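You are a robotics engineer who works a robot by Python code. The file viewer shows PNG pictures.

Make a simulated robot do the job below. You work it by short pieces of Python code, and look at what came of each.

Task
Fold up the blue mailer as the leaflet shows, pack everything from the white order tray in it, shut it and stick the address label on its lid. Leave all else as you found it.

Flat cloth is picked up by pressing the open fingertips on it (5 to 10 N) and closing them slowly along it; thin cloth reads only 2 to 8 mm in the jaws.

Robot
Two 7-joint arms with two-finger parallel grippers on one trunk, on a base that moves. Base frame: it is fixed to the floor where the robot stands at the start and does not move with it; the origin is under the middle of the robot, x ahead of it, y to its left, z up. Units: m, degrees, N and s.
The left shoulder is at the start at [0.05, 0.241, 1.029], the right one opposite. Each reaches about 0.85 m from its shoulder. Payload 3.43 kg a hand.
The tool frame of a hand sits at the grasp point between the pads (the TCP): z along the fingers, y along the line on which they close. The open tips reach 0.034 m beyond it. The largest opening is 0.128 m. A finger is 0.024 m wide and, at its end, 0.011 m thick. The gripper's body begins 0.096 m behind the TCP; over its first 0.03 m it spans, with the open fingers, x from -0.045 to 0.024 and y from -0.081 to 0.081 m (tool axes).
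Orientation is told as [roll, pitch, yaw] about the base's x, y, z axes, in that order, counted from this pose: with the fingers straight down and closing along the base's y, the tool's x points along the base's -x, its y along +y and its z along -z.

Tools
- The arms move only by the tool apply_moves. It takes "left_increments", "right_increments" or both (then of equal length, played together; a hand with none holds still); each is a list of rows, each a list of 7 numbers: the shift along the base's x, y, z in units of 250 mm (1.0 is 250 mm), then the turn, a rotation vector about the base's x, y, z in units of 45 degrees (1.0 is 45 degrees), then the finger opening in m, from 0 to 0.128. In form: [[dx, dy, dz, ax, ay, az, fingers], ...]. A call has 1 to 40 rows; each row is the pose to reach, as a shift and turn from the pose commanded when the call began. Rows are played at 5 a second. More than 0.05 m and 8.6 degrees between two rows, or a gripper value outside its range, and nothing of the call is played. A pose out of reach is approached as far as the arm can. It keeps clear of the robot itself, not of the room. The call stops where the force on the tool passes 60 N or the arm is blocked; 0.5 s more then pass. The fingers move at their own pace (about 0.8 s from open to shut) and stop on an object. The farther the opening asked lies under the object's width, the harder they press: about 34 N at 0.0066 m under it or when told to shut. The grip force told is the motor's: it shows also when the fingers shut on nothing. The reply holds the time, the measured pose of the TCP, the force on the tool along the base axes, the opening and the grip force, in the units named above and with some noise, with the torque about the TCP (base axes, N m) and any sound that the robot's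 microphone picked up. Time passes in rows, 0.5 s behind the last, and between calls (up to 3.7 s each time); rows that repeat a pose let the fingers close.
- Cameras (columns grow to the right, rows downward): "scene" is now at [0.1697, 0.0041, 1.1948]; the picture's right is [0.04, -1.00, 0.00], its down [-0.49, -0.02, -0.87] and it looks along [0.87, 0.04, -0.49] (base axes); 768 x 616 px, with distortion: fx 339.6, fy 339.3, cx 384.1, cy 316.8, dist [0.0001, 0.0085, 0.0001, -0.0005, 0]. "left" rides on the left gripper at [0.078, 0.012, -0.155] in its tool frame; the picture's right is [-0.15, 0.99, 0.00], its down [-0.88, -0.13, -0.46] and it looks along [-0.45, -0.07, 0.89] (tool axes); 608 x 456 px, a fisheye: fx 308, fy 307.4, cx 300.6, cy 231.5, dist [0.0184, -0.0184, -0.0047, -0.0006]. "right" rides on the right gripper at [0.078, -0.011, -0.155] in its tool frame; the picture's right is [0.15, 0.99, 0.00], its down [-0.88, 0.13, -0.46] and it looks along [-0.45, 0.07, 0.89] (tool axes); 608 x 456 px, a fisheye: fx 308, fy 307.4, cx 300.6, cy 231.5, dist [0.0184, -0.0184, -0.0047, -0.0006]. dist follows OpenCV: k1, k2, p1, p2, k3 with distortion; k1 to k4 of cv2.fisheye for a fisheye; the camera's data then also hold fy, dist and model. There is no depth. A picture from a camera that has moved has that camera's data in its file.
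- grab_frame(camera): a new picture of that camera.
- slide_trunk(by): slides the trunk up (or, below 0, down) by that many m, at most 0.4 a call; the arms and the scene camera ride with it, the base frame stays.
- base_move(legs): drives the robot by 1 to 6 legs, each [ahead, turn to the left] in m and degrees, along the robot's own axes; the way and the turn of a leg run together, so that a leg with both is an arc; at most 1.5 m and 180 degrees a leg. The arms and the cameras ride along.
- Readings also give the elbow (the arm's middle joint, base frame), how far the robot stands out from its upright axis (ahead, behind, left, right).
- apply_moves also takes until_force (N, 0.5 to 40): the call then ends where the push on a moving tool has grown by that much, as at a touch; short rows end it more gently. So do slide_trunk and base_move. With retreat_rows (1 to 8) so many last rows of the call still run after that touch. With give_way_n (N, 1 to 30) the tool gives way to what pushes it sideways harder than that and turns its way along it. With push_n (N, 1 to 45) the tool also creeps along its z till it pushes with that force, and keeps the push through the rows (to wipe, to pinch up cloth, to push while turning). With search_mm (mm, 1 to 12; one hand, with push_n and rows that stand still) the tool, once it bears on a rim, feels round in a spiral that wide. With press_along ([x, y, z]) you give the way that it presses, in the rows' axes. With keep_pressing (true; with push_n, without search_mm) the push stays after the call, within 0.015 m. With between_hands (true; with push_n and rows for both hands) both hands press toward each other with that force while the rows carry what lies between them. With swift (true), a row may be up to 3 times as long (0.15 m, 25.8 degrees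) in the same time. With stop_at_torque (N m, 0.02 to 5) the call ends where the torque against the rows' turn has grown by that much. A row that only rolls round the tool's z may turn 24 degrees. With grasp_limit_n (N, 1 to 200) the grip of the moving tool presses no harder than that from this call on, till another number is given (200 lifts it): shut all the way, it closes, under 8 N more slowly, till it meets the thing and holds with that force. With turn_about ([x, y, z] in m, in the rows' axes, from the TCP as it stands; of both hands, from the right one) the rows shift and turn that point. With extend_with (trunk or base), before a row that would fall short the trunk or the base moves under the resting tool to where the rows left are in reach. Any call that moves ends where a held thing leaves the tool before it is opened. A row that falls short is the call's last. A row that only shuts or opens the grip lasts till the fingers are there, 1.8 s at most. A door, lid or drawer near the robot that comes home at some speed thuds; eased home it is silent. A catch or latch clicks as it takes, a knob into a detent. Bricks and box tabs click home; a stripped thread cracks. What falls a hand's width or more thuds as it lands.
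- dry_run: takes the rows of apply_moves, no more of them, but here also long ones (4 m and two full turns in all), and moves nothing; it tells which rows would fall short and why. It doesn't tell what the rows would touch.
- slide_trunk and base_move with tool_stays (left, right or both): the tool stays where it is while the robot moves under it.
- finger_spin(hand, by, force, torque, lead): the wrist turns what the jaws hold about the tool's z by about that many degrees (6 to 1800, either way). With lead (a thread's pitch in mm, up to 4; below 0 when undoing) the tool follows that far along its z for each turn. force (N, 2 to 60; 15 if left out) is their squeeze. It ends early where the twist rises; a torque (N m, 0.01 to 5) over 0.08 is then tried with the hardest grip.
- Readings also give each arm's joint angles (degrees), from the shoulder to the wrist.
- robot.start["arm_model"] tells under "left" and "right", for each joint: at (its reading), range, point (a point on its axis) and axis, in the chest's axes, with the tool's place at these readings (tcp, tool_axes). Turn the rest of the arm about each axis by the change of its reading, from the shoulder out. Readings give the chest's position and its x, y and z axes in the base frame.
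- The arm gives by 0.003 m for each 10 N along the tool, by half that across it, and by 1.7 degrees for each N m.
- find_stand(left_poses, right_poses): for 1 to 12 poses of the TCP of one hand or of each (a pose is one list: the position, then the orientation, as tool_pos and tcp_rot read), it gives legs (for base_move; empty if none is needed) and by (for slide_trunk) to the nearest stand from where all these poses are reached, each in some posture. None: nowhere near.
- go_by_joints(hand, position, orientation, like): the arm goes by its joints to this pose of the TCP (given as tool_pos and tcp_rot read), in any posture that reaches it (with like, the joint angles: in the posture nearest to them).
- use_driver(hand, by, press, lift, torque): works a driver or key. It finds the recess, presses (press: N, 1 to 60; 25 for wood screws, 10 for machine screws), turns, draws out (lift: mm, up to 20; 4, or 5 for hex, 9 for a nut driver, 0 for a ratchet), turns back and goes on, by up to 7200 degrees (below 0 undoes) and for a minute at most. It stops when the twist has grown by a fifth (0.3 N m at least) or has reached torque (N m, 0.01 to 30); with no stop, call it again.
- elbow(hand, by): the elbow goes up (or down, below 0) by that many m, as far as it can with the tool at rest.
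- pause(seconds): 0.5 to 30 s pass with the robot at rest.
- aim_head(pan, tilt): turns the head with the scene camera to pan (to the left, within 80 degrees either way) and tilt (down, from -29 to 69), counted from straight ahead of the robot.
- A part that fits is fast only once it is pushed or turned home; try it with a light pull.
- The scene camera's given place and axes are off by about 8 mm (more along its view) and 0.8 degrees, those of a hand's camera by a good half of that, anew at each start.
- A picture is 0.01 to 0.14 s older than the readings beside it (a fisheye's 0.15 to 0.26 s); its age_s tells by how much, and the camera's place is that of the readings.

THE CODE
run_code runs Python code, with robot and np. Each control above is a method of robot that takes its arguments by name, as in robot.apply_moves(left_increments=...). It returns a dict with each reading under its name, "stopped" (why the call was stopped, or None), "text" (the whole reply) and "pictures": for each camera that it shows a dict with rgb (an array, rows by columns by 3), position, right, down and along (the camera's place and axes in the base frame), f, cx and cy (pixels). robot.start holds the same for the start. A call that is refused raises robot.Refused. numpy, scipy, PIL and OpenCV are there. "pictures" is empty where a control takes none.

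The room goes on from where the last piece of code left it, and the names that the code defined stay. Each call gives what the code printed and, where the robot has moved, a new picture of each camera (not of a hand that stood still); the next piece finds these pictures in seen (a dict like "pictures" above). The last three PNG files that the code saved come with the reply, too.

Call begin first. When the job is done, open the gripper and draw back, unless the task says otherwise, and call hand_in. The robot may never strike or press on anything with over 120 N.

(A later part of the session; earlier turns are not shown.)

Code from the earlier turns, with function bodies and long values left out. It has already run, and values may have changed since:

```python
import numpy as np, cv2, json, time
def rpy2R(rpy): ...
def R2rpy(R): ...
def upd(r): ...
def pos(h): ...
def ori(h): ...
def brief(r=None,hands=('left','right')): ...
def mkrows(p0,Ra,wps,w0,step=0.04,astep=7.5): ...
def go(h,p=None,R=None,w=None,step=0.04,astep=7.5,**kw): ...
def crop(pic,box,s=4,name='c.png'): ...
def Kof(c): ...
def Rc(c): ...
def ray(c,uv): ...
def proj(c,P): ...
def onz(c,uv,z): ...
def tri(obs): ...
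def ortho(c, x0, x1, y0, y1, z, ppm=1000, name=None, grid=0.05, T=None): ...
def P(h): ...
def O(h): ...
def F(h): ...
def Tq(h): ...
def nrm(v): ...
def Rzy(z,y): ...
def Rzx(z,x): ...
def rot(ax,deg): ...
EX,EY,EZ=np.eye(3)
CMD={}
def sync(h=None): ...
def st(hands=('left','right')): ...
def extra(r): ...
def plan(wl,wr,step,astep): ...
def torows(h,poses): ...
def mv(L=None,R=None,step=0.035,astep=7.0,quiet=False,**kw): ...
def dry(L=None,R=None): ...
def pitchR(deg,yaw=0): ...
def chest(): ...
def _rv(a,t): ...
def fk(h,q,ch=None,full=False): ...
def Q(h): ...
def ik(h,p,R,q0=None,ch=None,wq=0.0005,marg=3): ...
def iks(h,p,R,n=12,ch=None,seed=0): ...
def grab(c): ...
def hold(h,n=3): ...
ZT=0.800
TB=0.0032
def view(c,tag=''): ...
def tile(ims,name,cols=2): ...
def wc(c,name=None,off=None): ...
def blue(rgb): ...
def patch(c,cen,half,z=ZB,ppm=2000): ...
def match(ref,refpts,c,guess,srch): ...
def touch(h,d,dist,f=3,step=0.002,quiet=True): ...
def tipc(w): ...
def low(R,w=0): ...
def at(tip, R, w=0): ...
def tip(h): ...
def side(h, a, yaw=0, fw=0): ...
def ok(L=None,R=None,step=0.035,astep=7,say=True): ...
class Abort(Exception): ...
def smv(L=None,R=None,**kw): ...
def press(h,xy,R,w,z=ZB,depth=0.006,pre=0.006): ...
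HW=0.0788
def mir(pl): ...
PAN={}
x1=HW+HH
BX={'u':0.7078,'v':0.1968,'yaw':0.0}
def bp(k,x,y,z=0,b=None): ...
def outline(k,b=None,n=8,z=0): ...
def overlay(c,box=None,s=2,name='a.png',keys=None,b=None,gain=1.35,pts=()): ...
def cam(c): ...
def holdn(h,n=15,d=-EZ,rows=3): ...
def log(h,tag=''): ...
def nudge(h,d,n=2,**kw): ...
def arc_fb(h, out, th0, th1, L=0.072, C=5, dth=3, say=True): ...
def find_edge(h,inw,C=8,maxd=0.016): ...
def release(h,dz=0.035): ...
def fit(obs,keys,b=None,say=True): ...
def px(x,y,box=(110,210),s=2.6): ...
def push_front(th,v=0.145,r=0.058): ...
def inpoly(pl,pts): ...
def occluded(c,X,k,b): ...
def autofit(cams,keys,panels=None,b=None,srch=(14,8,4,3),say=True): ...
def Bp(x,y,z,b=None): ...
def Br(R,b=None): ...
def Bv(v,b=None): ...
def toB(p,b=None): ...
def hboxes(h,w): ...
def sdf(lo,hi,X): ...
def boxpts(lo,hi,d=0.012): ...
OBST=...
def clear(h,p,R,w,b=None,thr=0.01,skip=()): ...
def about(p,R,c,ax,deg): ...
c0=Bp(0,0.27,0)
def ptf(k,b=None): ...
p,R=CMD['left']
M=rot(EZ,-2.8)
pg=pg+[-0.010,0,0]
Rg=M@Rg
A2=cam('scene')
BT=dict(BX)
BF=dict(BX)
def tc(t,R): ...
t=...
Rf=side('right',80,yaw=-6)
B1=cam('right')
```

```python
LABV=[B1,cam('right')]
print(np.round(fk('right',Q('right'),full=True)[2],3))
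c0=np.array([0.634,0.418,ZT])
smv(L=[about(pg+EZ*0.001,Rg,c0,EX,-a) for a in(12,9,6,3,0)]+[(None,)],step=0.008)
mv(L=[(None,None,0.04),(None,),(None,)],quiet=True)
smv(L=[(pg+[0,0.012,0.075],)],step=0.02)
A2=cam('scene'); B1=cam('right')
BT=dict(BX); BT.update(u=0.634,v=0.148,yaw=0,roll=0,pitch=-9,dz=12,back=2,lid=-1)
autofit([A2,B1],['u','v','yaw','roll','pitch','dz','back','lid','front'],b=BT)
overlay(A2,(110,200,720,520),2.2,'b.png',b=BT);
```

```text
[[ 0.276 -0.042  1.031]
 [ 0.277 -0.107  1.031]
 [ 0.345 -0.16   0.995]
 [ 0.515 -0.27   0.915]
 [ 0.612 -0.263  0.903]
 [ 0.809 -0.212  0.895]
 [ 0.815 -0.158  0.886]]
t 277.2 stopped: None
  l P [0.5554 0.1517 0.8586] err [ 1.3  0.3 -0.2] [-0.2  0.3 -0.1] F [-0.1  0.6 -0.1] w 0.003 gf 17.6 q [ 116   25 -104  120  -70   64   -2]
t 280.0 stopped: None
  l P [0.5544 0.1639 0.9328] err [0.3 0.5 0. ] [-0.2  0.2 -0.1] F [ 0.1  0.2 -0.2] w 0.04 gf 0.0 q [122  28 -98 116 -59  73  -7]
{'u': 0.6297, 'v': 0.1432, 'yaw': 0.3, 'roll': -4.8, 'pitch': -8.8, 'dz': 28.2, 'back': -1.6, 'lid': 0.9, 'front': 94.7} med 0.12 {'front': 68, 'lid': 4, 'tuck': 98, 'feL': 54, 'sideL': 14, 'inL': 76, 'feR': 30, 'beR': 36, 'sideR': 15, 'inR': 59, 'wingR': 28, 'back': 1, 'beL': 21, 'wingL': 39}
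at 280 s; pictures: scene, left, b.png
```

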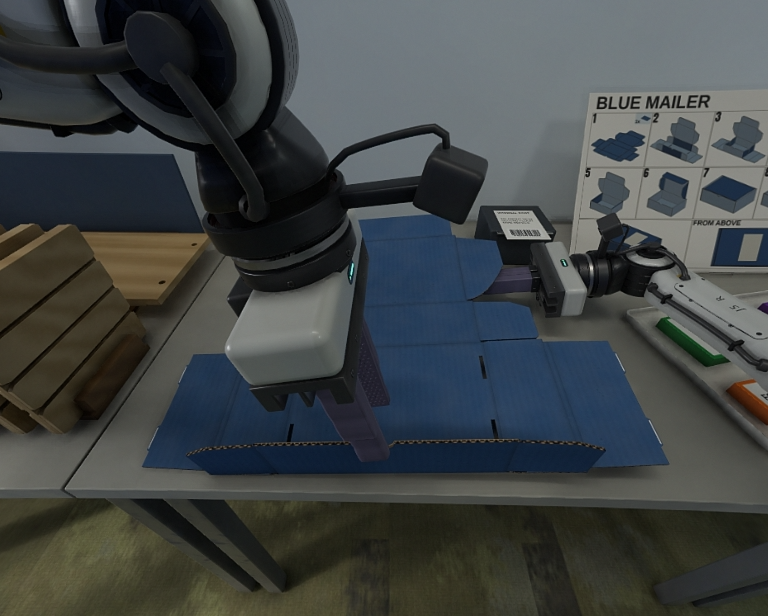

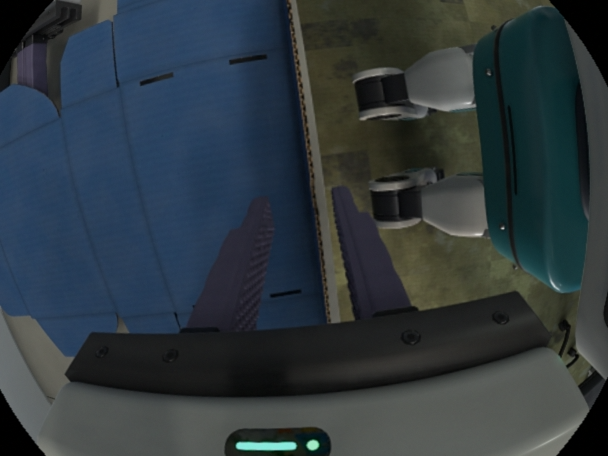

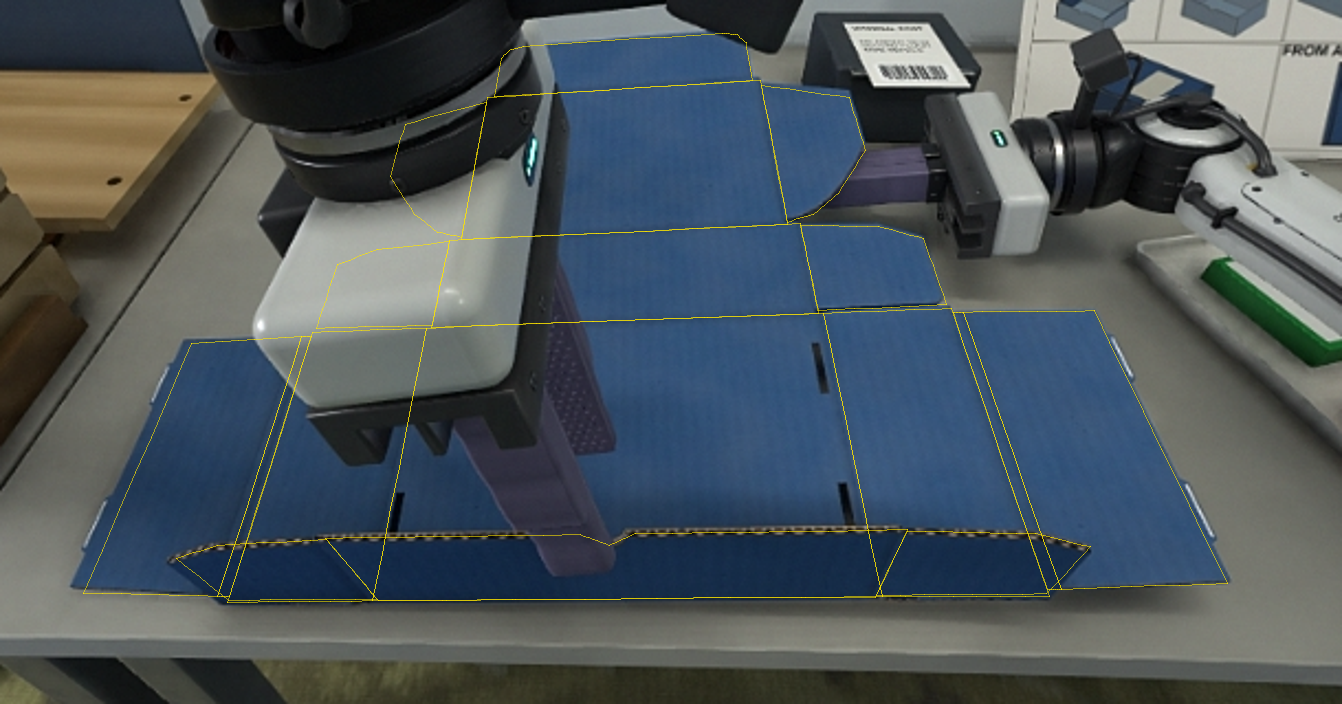

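```python
RL=side('left',30)
smv(L=[(at((0.645,0.135,0.89),RL),RL,0.07),(at((0.645,0.128,0.85),RL),)],step=0.02,quiet=True)
smv(L=[(at((0.645,0.128,0.8035),RL),),(None,)],step=0.005)
holdn('left',22,rows=4); st()
A2=cam('scene'); B1=cam('right'); C1=cam('left')
BX.update(u=0.634,v=0.146,yaw=0,back=22,lid=8,wingR=8,front=92)
autofit([A2,B1,C1],['u','v','yaw','back','lid','front','wingR'])
overlay(A2,(110,170,720,520),2.2,'b.png');
```

```text
t 284.4 stopped: None
  l P [0.6472 0.1456 0.8421] err [2.2 0.6 3.2] [-0.3 -0.6  0.2] F [0.6 1.2 5.8] w 0.0701 gf 0.1 q [ 103   34 -102  108  -70   54  -24]
t 285.4 stopped: None
  l P [0.6474 0.1456 0.8379] err [0. 0. 0.] [0. 0. 0.] F [ 1.1  3.8 21.3] w 0.0697 gf 0.1 q [ 102   34 -102  107  -70   53  -25]
t 285.4 stopped: None
  l P [0.6474 0.1456 0.8379] err [0. 0. 0.] [0. 0. 0.] F [ 1.1  3.8 21.3] w 0.0697 gf 0.1 q [ 102   34 -102  107  -70   53  -25]
  r P [0.8315 0.0177 0.8538] err [-4.  -1.   1.9] [-0.2 -0.4  0.1] F [ 1.4 -1.7 -2.5] w 0.0002 gf 24.6 q [ 61  36 -58  55 -37  70 -89]
{'u': 0.6295, 'v': 0.1442, 'yaw': 0.4, 'back': 27.2, 'lid': 6.3, 'front': 93.8, 'wingR': 10.7} med 0.41 {'front': 97, 'lid': 3, 'tuck': 100, 'feL': 49, 'beL': 38, 'sideL': 14, 'inL': 89, 'wingL': 46, 'feR': 31, 'beR': 54, 'sideR': 16, 'inR': 59, 'wingR': 64, 'back': 1}
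at 285 s; pictures: scene, left, b.png
```

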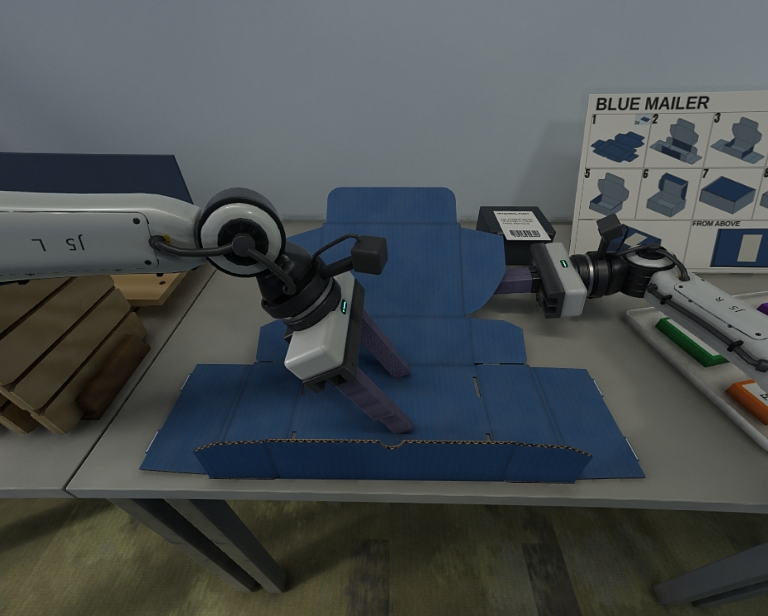

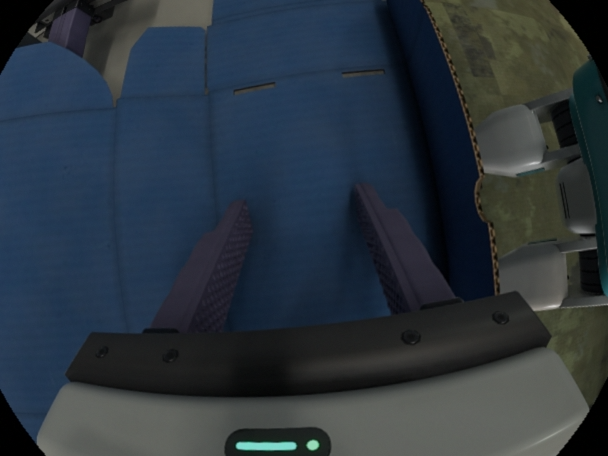

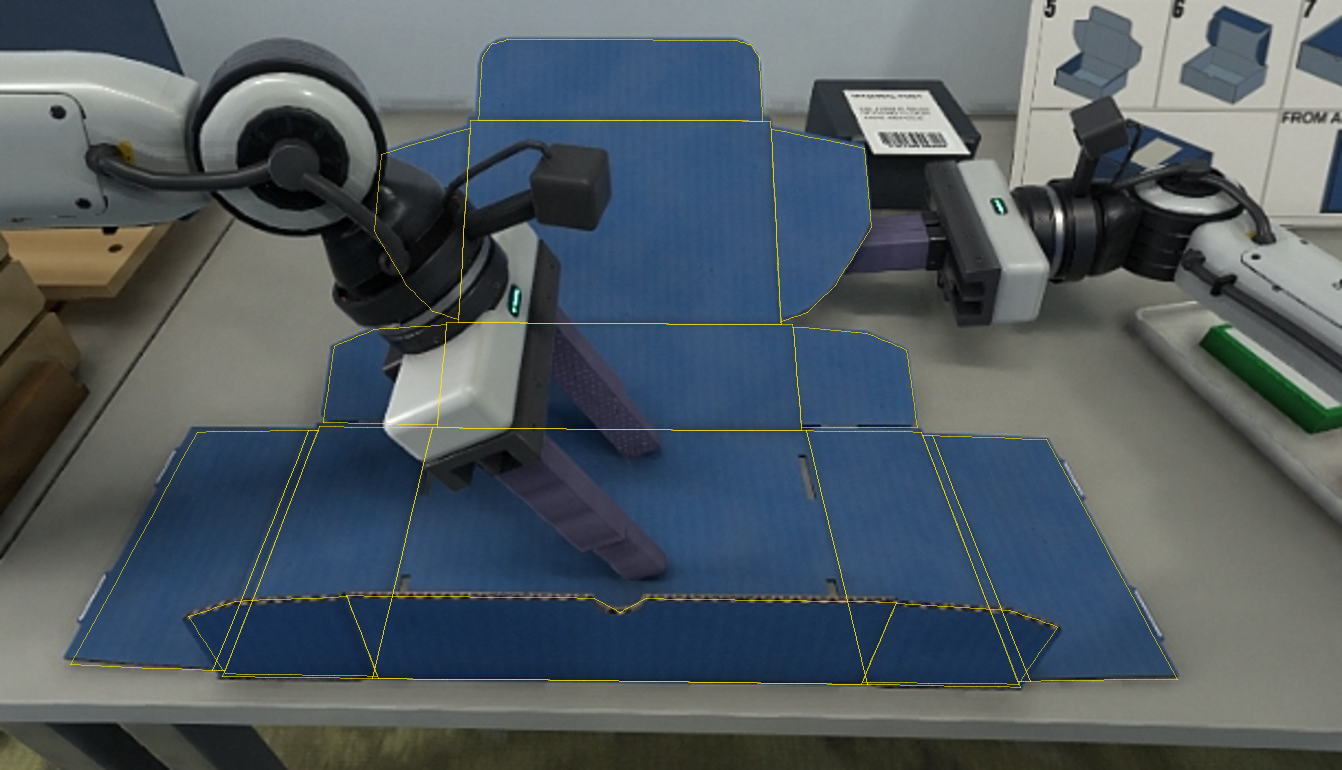

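```python
def backpose(phi,r=0.134,al=90,yaw=0):
    t=np.radians(phi); R=side('right',al,yaw=yaw)
    return (tc((BX['u']+HW+r*np.cos(t),0.052,ZT+0.0016+r*np.sin(t)),R),R)
wp=[backpose(25,0.136,84,-4),backpose(32,0.135,88,-2)]+[backpose(p,0.134) for p in(40,48,56,63,67)]+[(None,),(None,)]
smv(R=wp,step=0.008); st()
A2=cam('scene'); B1=cam('right'); C1=cam('left')
BX.update(back=70,lid=6,wingR=3)
autofit([A2,B1],['u','v','yaw','back','lid','front','wingR'])
overlay(A2,(110,60,720,520),2.0,'b.png');
for lat,tl in((0.235,20),(0.22,25),(0.245,15),(0.235,25)):
    R=side('left',tl); p=at(Bp(0.005,lat,TB),R); s=set()
    for th in range(70,141,10):
        b=dict(BX); b.update(back=th,lid=8); s|=set(c for c in clear('left',p,R,0.1,b,skip=('inL','table','brL')))
    print(lat,tl,sorted(s))
```

```text
t 289.5 stopped: None
  r P [0.7575 0.0175 0.9274] err [-3.1 -0.5  2.5] [-0.4 -0.3  0.2] F [2.5 0.9 0.1] w 0.0002 gf 24.9 q [ 56  46 -53  76 -27  68 -85]
t 289.5 stopped: None
  l P [0.6474 0.1456 0.8379] err [0. 0. 0.] [-0.1  0.1 -0.2] F [ 0.5  3.8 22.4] w 0.0697 gf 0.1 q [ 102   34 -102  107  -70   53  -25]
  r P [0.7575 0.0175 0.9274] err [-3.1 -0.5  2.5] [-0.4 -0.3  0.2] F [2.5 0.9 0.1] w 0.0002 gf 24.9 q [ 56  46 -53  76 -27  68 -85]
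{'u': 0.63, 'v': 0.1444, 'yaw': 0.5, 'back': 71.9, 'lid': 6.2, 'front': 93.9, 'wingR': 3.7} med 0.48 {'front': 86, 'lid': 2, 'tuck': 70, 'feL': 39, 'beL': 20, 'sideL': 15, 'inL': 92, 'wingL': 15, 'feR': 52, 'beR': 26, 'sideR': 15, 'inR': 60, 'wingR': 44, 'back': 1}
0.235 20 []
0.22 25 ['j6-wood2 12']
0.245 15 []
0.235 25 ['j6-wood2 12', 'wrist-wood2 7']
at 290 s; pictures: scene, right, b.png
```

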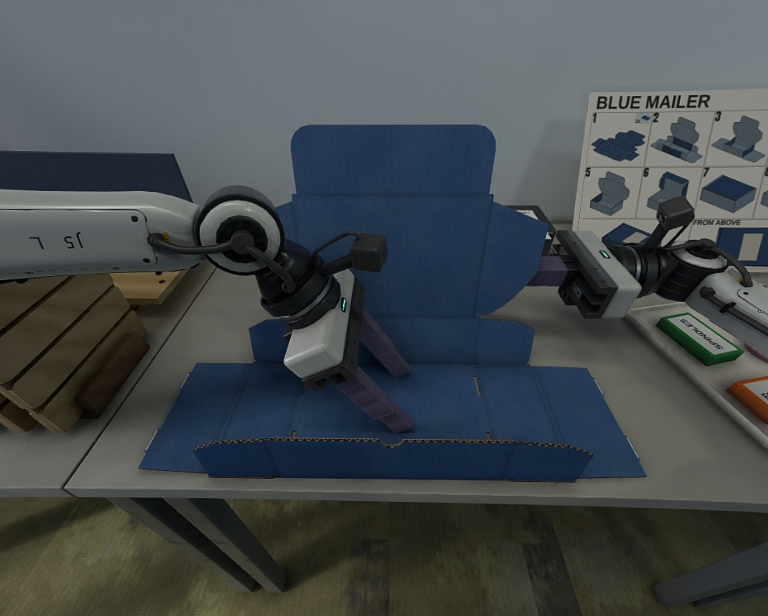

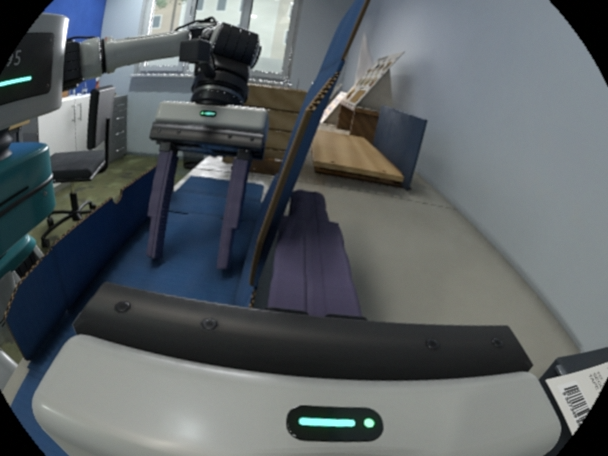

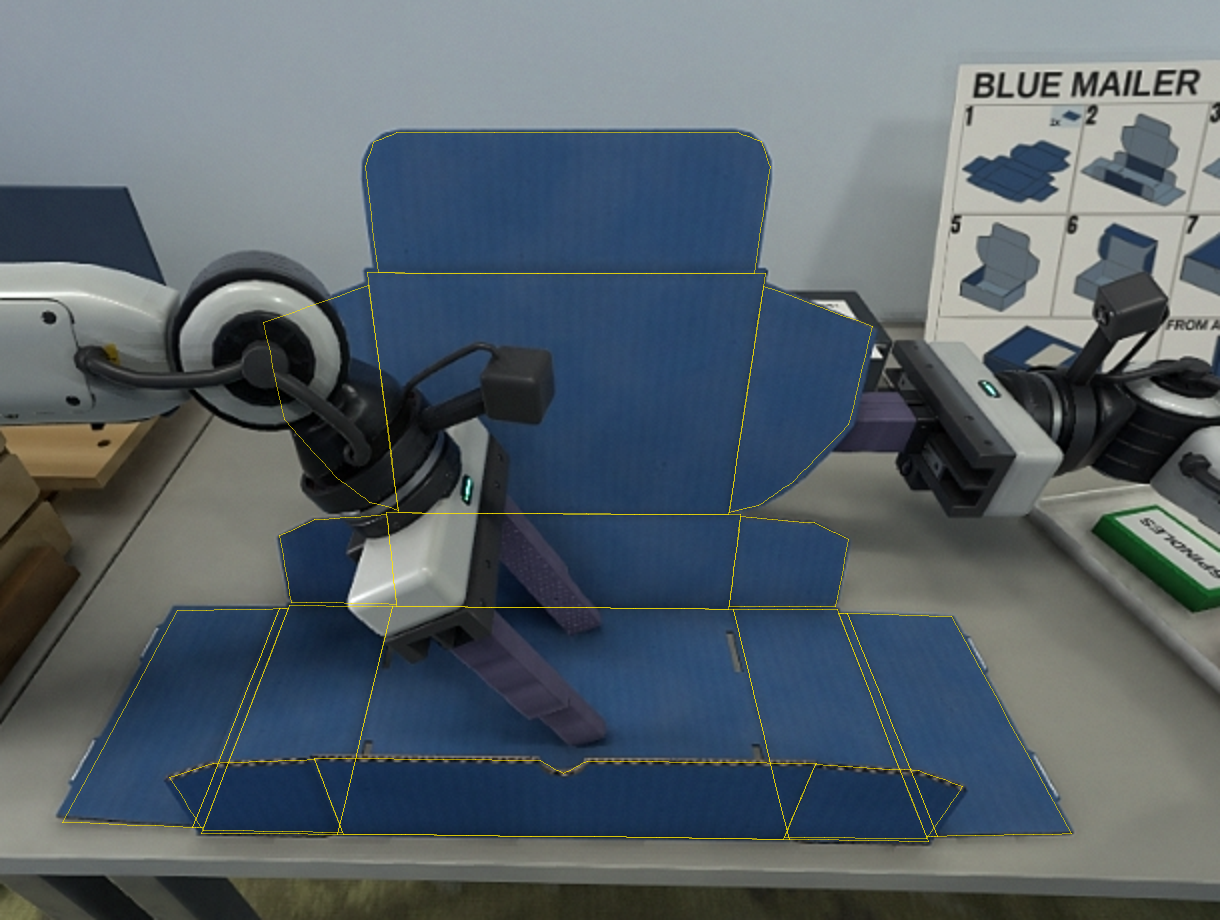

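```python
smv(R=[backpose(p,0.134) for p in(60,52,44)]+[backpose(36,0.134,84,-2),backpose(30,0.134,80,-4),(None,),(None,)],step=0.012)
B1=cam('right'); A2=cam('scene')
BX.update(back=42,lid=0,wingR=0); autofit([A2,B1],['back','lid','wingR'])
release('left')
RL=side('left',18)
smv(L=[(at(Bp(0.0,0.10,0.05),RL),RL,0.10),(at(Bp(0.003,0.235,0.04),RL),)],quiet=True)
press('left',Bp(0.003,0.235,0)[:2],RL,0.10,depth=0); holdn('left',28,rows=5)
overlay(cam('scene'),(60,60,720,520),1.9,'b.png');
```

```text
t 292.4 stopped: None
  r P [0.8203 0.0179 0.8748] err [-2.2 -0.7  0.3] [-0.2 -0.5  0.1] F [-0.   0.1  0.3] w 0.0002 gf 24.5 q [ 63  38 -58  60 -36  70 -86]
{'back': 42.7, 'lid': 3.7, 'wingR': 1.4} med 0.5 {'front': 70, 'lid': 4, 'tuck': 108, 'feL': 47, 'beL': 34, 'sideL': 15, 'inL': 91, 'wingL': 47, 'feR': 30, 'beR': 32, 'sideR': 14, 'inR': 54, 'wingR': 51}
released left [0.6449 0.1295 0.8312] [ 0.1 -0.3 -0.1]
left touch at z 0.8042 True F [0.7 0.7 0.6]
t 299.6 stopped: None
  l P [0.6323 0.3899 0.8397] err [0. 0. 0.] [0. 0. 0.] F [-2.8  4.  28.6] w 0.0998 gf 0.0 q [ 106   66 -104  111  -70   76  -49]
at 300 s; pictures: scene, right, left, b.png
```

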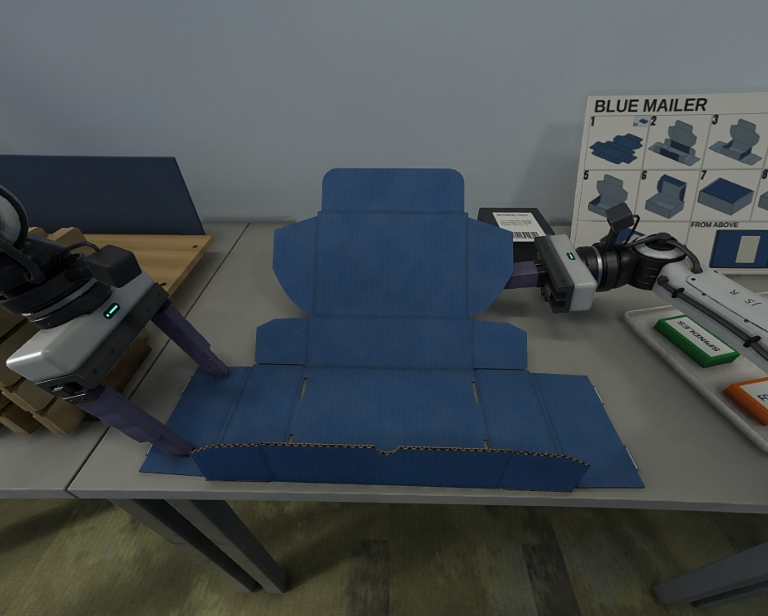

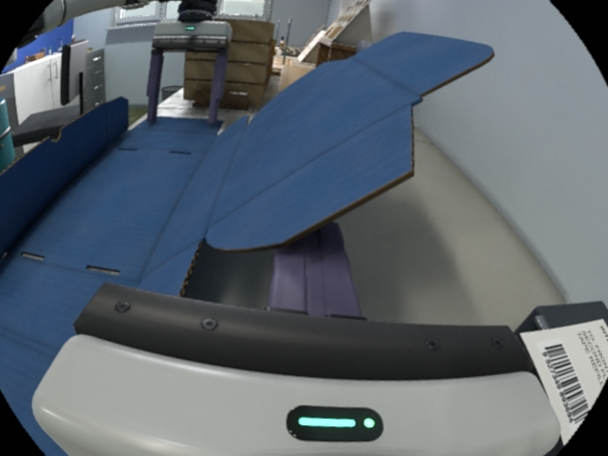

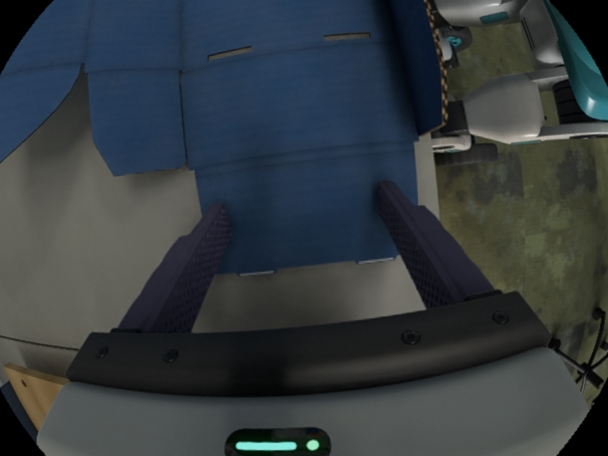

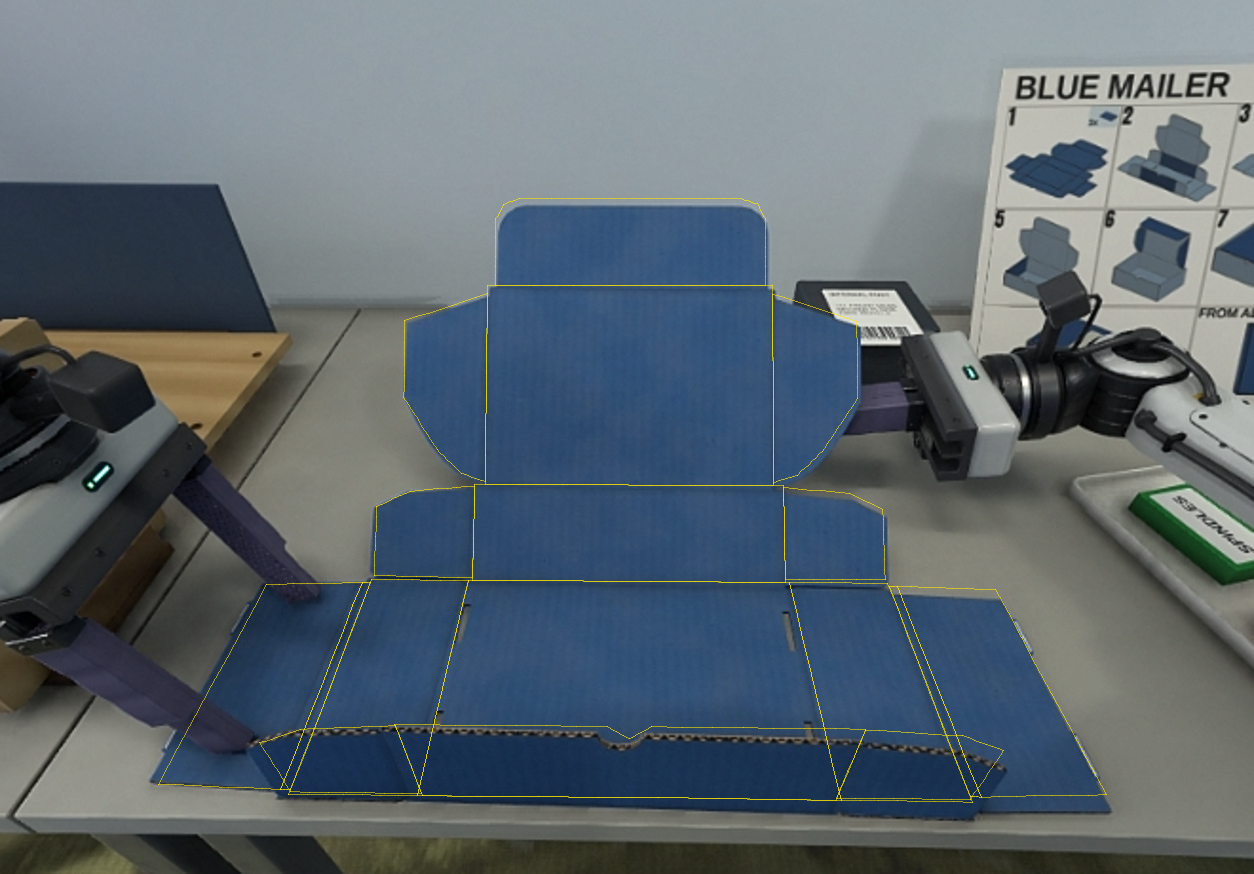

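```python
A2=cam('scene'); B1=cam('right'); C1=cam('left')
autofit([A2,B1,C1],['u','v','yaw','back','lid','front'])
wp=[backpose(36,0.134,84,-2)]+[backpose(p,0.134-(p-36)*0.00006) for p in range(44,125,8)]+[backpose(126,0.128),(None,),(None,)]
smv(R=wp,step=0.012); st()
A1=cam('scene'); B1=cam('right')
b=dict(BX); b.update(back=130,lid=7); autofit([A1,B1],['back','lid'],b=b)
overlay(B1,None,1.8,'a.png',b=b)
smv(R=[backpose(p,0.134) for p in range(118,60,-8)]+[(None,),(None,)],step=0.015)
A2=cam('scene'); B2=cam('right'); C2=cam('left')
BX.update(back=86,lid=4); autofit([A2,B2,C2],['u','v','yaw','back','lid','front'])
overlay(A2,(60,60,720,520),1.9,'b.png');
```

```text
{'u': 0.6252, 'v': 0.1477, 'yaw': -0.6, 'back': 41.3, 'lid': 2.6, 'front': 93.5} med 0.48 {'front': 85, 'lid': 3, 'tuck': 104, 'feL': 74, 'beL': 63, 'sideL': 15, 'inL': 124, 'wingL': 88, 'feR': 30, 'beR': 32, 'sideR': 14, 'inR': 55, 'wingR': 44}
t 305.0 stopped: None
  r P [0.6249 0.0173 0.9063] err [-3.9 -0.7  1.1] [-0.2 -0.6 -0.1] F [ 1.4 -0.9  1.8] w 0.0002 gf 24.6 q [ 35  66 -47 109 -20  54 -93]
t 305.0 stopped: None
  l P [0.6314 0.3888 0.8381] err [-0.9 -1.1 -1.6] [-0.1  0.  -0.5] F [-2.7  3.5 27.9] w 0.0998 gf 0.1 q [ 106   66 -103  111  -70   76  -49]
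  r P [0.6249 0.0173 0.9063] err [-3.9 -0.7  1.1] [-0.2 -0.6 -0.1] F [ 1.4 -0.9  1.8] w 0.0002 gf 24.6 q [ 35  66 -47 109 -20  54 -93]
{'back': 130.8, 'lid': 5.8} med 0.5 {'front': 45, 'tuck': 93, 'feL': 30, 'sideL': 42, 'inL': 50, 'wingL': 54, 'feR': 7, 'sideR': 1, 'inR': 20, 'wingR': 2, 'lid': 1, 'beL': 23}
t 309.3 stopped: None
  r P [0.7658 0.0168 0.9204] err [-1.1 -1.2  0.5] [-0.2 -0.6  0.1] F [ 0.4  0.5 -0.3] w 0.0002 gf 24.9 q [ 54  44 -51  73 -29  70 -86]
{'u': 0.6228, 'v': 0.1479, 'yaw': -1.2, 'back': 86.0, 'lid': 1.9, 'front': 93.9} med 0.49 {'front': 87, 'lid': 3, 'tuck': 78, 'feL': 75, 'beL': 57, 'sideL': 20, 'inL': 82, 'wingL': 93, 'feR': 45, 'beR': 28, 'sideR': 15, 'inR': 58, 'wingR': 63}
at 309 s; pictures: scene, right, a.png, b.png
```

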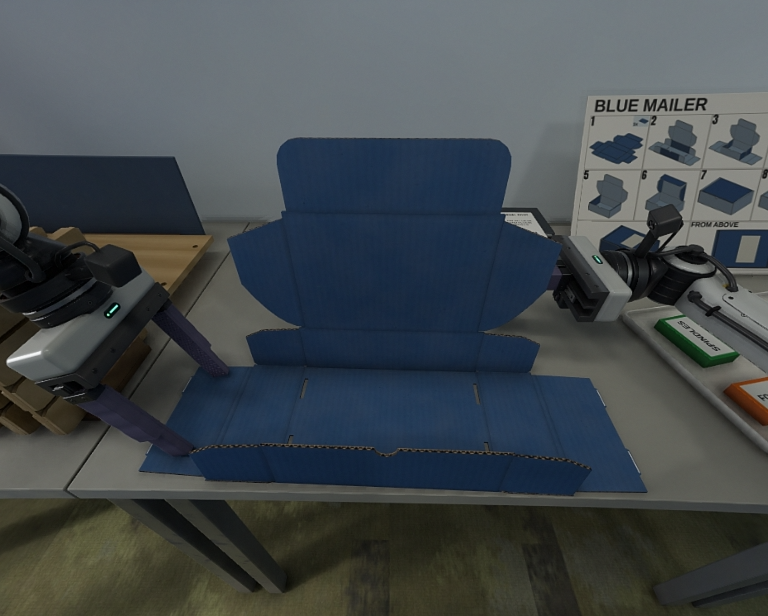

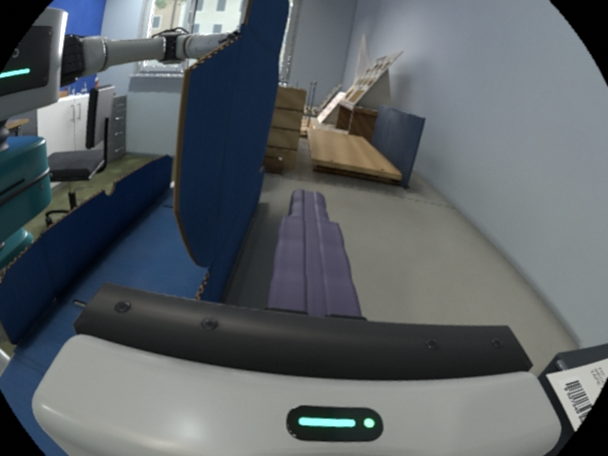

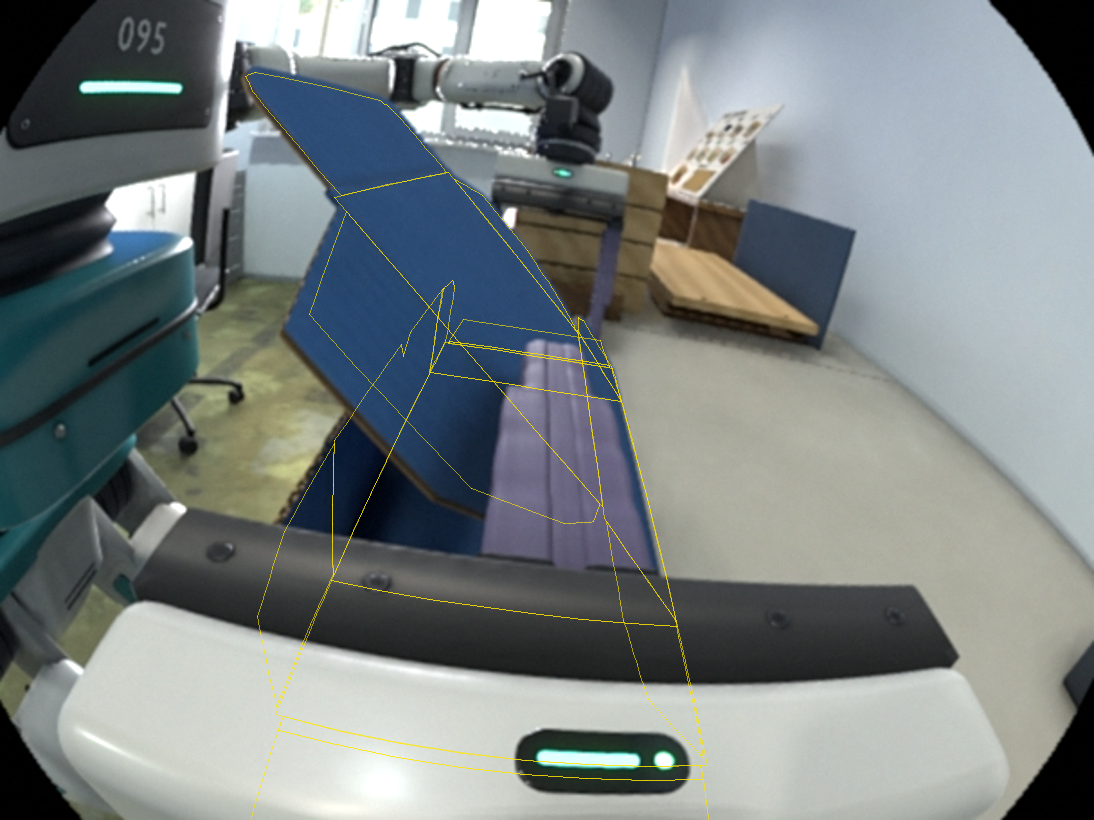

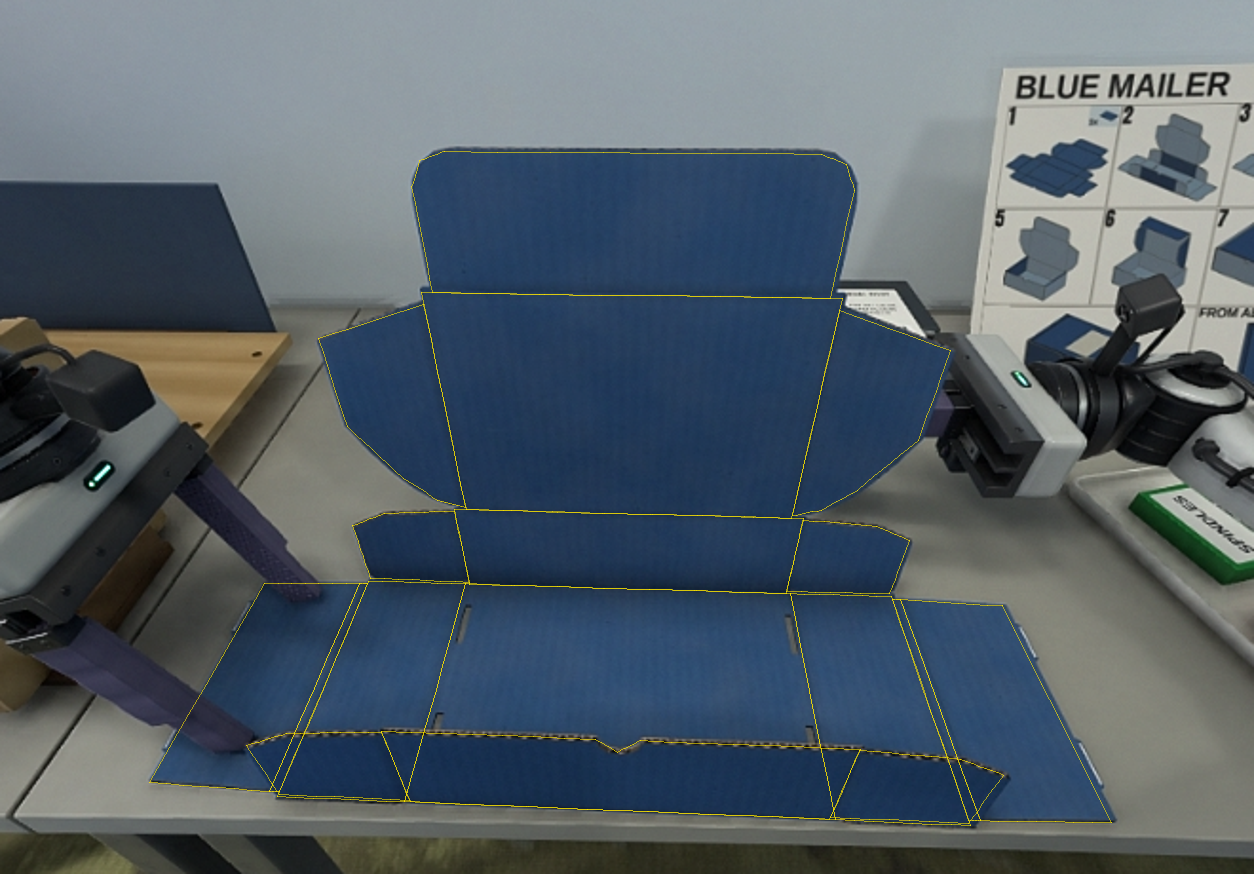

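```python
SG={'left':1,'right':-1}
def earpose(h,e,th,rc=0.052,tl=32,z0=0.012,gap=0.0):
    s=SG[h]; t=np.radians(th); d=np.array([-e*np.sin(t),s*np.cos(t),0]); n=np.array([e*np.cos(t),s*np.sin(t),0])
    fw=np.interp(th,[15,80],[0,24]) if e>0 else 10
    R=side(h,tl,fw=fw); C=(tipc(0)-[0,0,0.034])@R.T
    c=np.array([e*HW,s*0.117,0])+d*rc+n*(TB/2+gap-(C@n).min())
    return (at(Bp(c[0],c[1],z0),Br(R)),Br(R))
for h in('right','left'):
  for e in(1,-1):
    k=('be' if e>0 else 'fe')+h[0].upper(); out=[]
    for th in(0,20,40,60,80,100,120,135):
        b=dict(BX); b[k]=th
        if e<0: b['be'+h[0].upper()]=90
        p,R=earpose(h,e,th,gap=0.0)
        out.append((th,[c for c in clear(h,p,R,0,b,thr=0.007) if not(k in c and c.startswith('tip'))]))
    print(h,e,[o for o in out if o[1]])
```

```text
right 1 [(0, ['fina-beR 7', 'finb-beR -11']), (20, ['finb-beR -3']), (40, ['finb-beR -0'])]
right -1 [(0, ['fina-feR 1']), (135, ['finb-feR 2'])]
left 1 [(0, ['fina-beL -11', 'finb-beL 7']), (20, ['fina-beL -4']), (40, ['fina-beL -0'])]
left -1 [(0, ['finb-feL 1']), (135, ['fina-feL 2'])]
at 309 s; pictures: none, as the robot has not moved
```

```python
Rq=side('right',60)
smv(R=[(tc((0.775,-0.07,0.93),side('right',88)),side('right',88)),(tc((0.76,-0.075,0.88),Rq),Rq),(earpose('right',1,0,gap=0.022)[0]+[0,-0.04,0.02],earpose('right',1,0)[1]),earpose('right',1,0,gap=0.022)],step=0.02)
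def fold_ear(h,e,th1,th0=0,back_to=62):
    k=h[0].upper()
    ths=list(np.arange(th0,th1,9.0))+[th1]
    smv(**{k:[earpose(h,e,t) for t in ths]+[(None,),(None,)]},step=0.012,quiet=True); log(h,'at max')
    V=[cam('scene'),cam(h)]
    smv(**{k:[earpose(h,e,t) for t in np.arange(th1-12,back_to-1,-12)]+[(None,),(None,)]},step=0.015,quiet=True)
    return V
V=fold_ear('right',1,130)
b=dict(BX); b.update(beR=128); autofit(V,['u','v','yaw','back','lid','beR'],b=b)
overlay(V[1],None,1.8,'a.png',b=b)
A2=cam('scene'); B2=cam('right'); C2=cam('left')
BX.update(beR=86); autofit([A2,B2,C2],['u','v','yaw','back','lid','front','beR'])
overlay(B2,None,1.8,'b.png');
```

```text
t 313.6 stopped: None
  r P [ 0.7285 -0.0411  0.8486] err [-3.8  0.3  1.4] [ 0.1 -0.4  0.5] F [-0.1 -0.1 -0.5] w 0.0002 gf 24.4 q [ 78  52 -71  92 -73  79 -50]
at max r tip [0.6473 0.0512 0.8236] low 0.8133 err [-3.3 -1.6  1.4] F [-0.5 -0.6 -0.3] | other F [-2.8  2.6 28. ]
{'u': 0.6228, 'v': 0.1466, 'yaw': -1.2, 'back': 85.9, 'lid': -0.3, 'beR': 126.0} med 0.45 {'front': 44, 'lid': 2, 'tuck': 57, 'feL': 30, 'beL': 23, 'sideL': 14, 'inL': 42, 'wingL': 38, 'feR': 27, 'beR': 39, 'sideR': 16, 'inR': 23, 'wingR': 50}
{'u': 0.6232, 'v': 0.1481, 'yaw': -1.1, 'back': 84.1, 'lid': 0.4, 'front': 93.6, 'beR': 80.5} med 0.51 {'front': 54, 'lid': 1, 'tuck': 58, 'feL': 50, 'beL': 46, 'sideL': 14, 'inL': 78, 'wingL': 53, 'feR': 43, 'beR': 43, 'sideR': 30, 'inR': 40, 'wingR': 40}
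at 319 s; pictures: scene, right, a.png, b.png
```

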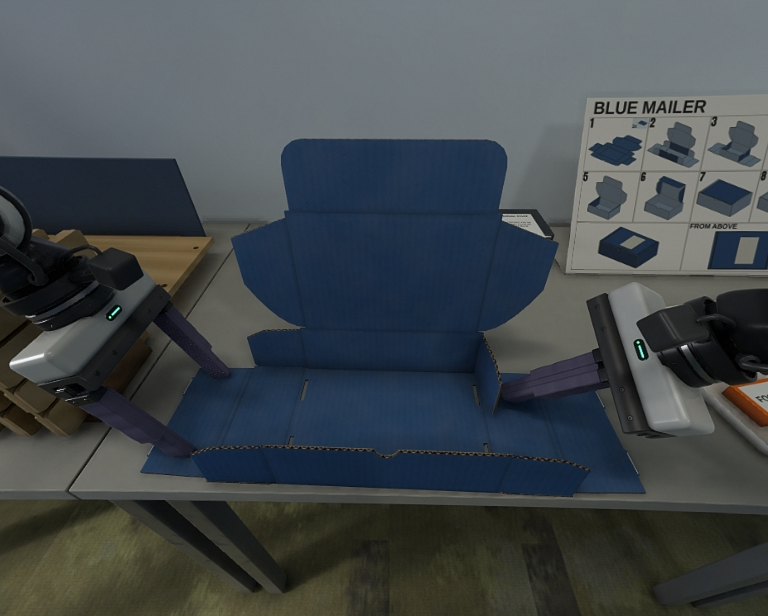

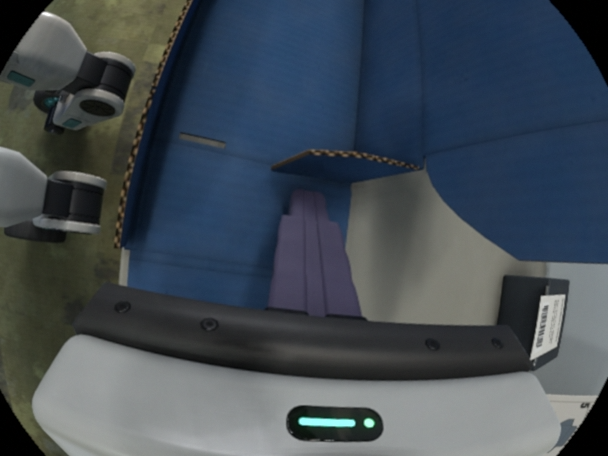

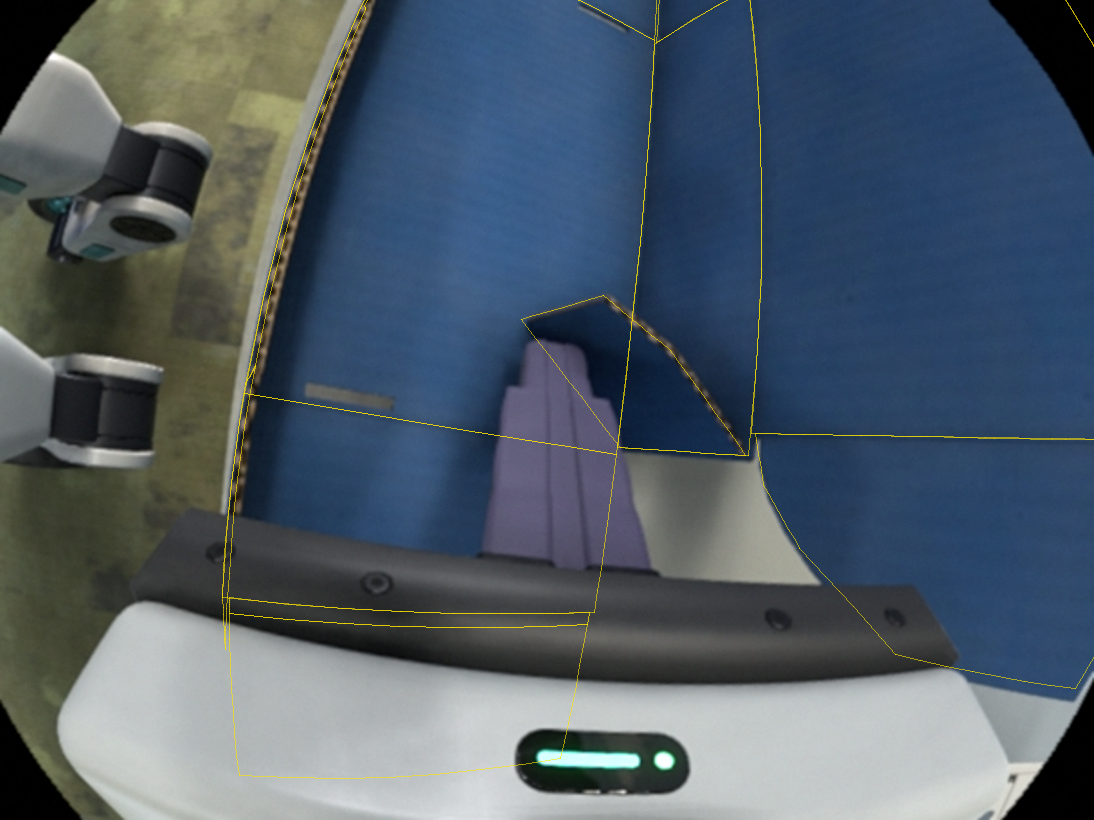

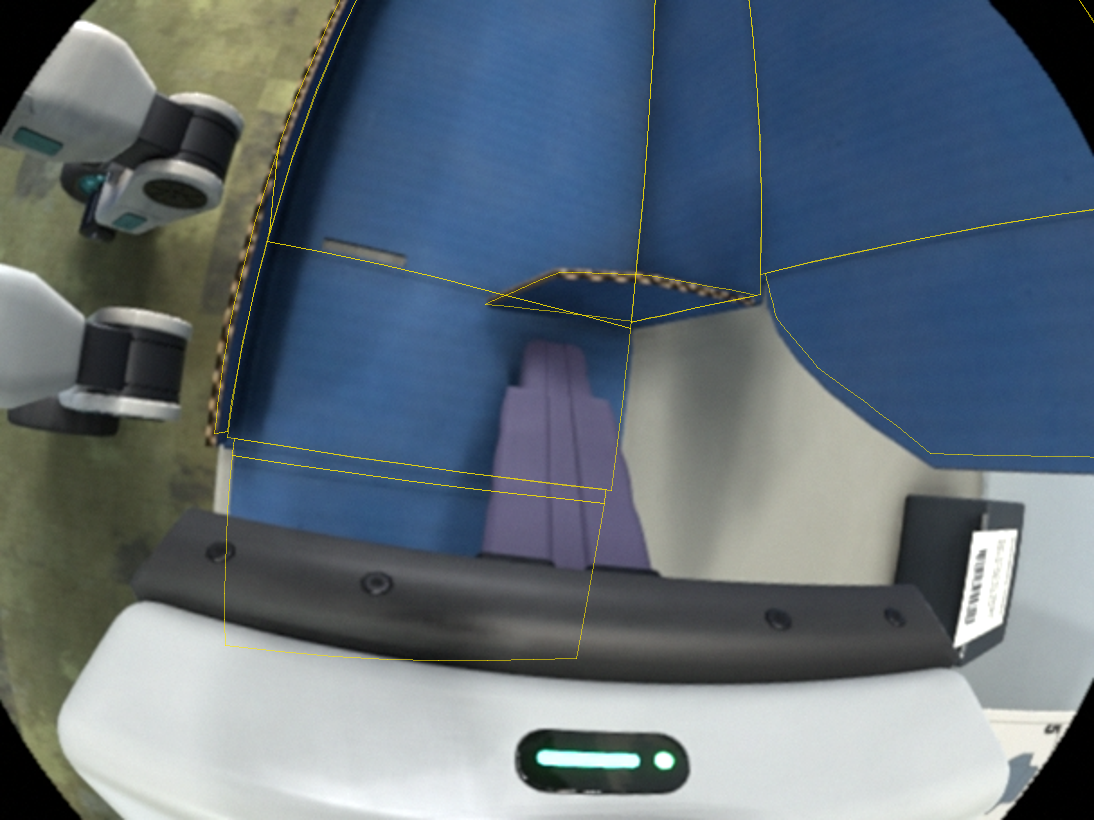

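```python
def ptf(k,b=None):
    b=b or BX
    if k=='base': return rot(EZ,b['yaw'])@_rv(EY,np.radians(b.get('pitch',0)))@_rv(EX,np.radians(b.get('roll',0))),np.array([b['u'],b['v'],ZT+TB/2+b.get('dz',0)*0.001])
    par,pt,ax,_=PAN[k]; R,t=ptf(par,b); Rh=_rv(np.array([ax[0],ax[1],0.]),np.radians(b[k])); p=np.array([pt[0],pt[1],b.get('hz',0)*0.001])
    return R@Rh,t+R@(p-Rh@p)
BX['hz']=0.0
b=dict(BX); autofit([A2,B2,C2],['u','v','yaw','back','lid','front','beR','hz','wingR','wingL','feR','feL','beL','tuck'],b=b)
V=fold_ear('right',1,136,th0=70)
A2=cam('scene'); B2=cam('right'); C2=cam('left')
b.update(beR=86); autofit([A2,B2,C2],['u','v','yaw','back','lid','front','beR','hz','wingR','wingL','feR','feL','beL','tuck'],b=b)
overlay(B2,None,1.8,'b.png',b=b); overlay(C2,None,1.8,'c.png',b=b);
```

```text
{'u': 0.6234, 'v': 0.1479, 'yaw': -1.1, 'back': 84.8, 'lid': 0.1, 'front': 93.9, 'beR': 80.9, 'hz': 0.3, 'wingR': 4.4, 'wingL': 0.1, 'feR': -0.9, 'feL': -0.7, 'beL': -1.0, 'tuck': -2.6} med 0.09 {'front': 54, 'lid': 2, 'tuck': 58, 'feL': 52, 'beL': 46, 'sideL': 14, 'inL': 78, 'wingL': 53, 'feR': 43, 'beR': 43, 'sideR': 30, 'inR': 40, 'wingR': 41}
at max r tip [0.6512 0.0568 0.8211] low 0.8109 err [-2.9 -1.2 -1.1] F [ 0.6 -0.7  0.4] | other F [-2.3  3.  28. ]
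{'u': 0.6235, 'v': 0.1478, 'yaw': -1.0, 'back': 83.5, 'lid': -0.1, 'front': 93.9, 'beR': 87.3, 'hz': 0.3, 'wingR': 4.7, 'wingL': -0.1, 'feR': -1.0, 'feL': -0.8, 'beL': -1.1, 'tuck': -3.1} med 0.36 {'front': 54, 'lid': 2, 'tuck': 57, 'feL': 51, 'beL': 46, 'sideL': 14, 'inL': 78, 'wingL': 53, 'feR': 42, 'beR': 48, 'sideR': 30, 'inR': 43, 'wingR': 40}
at 323 s; pictures: scene, right, b.png, c.png
```

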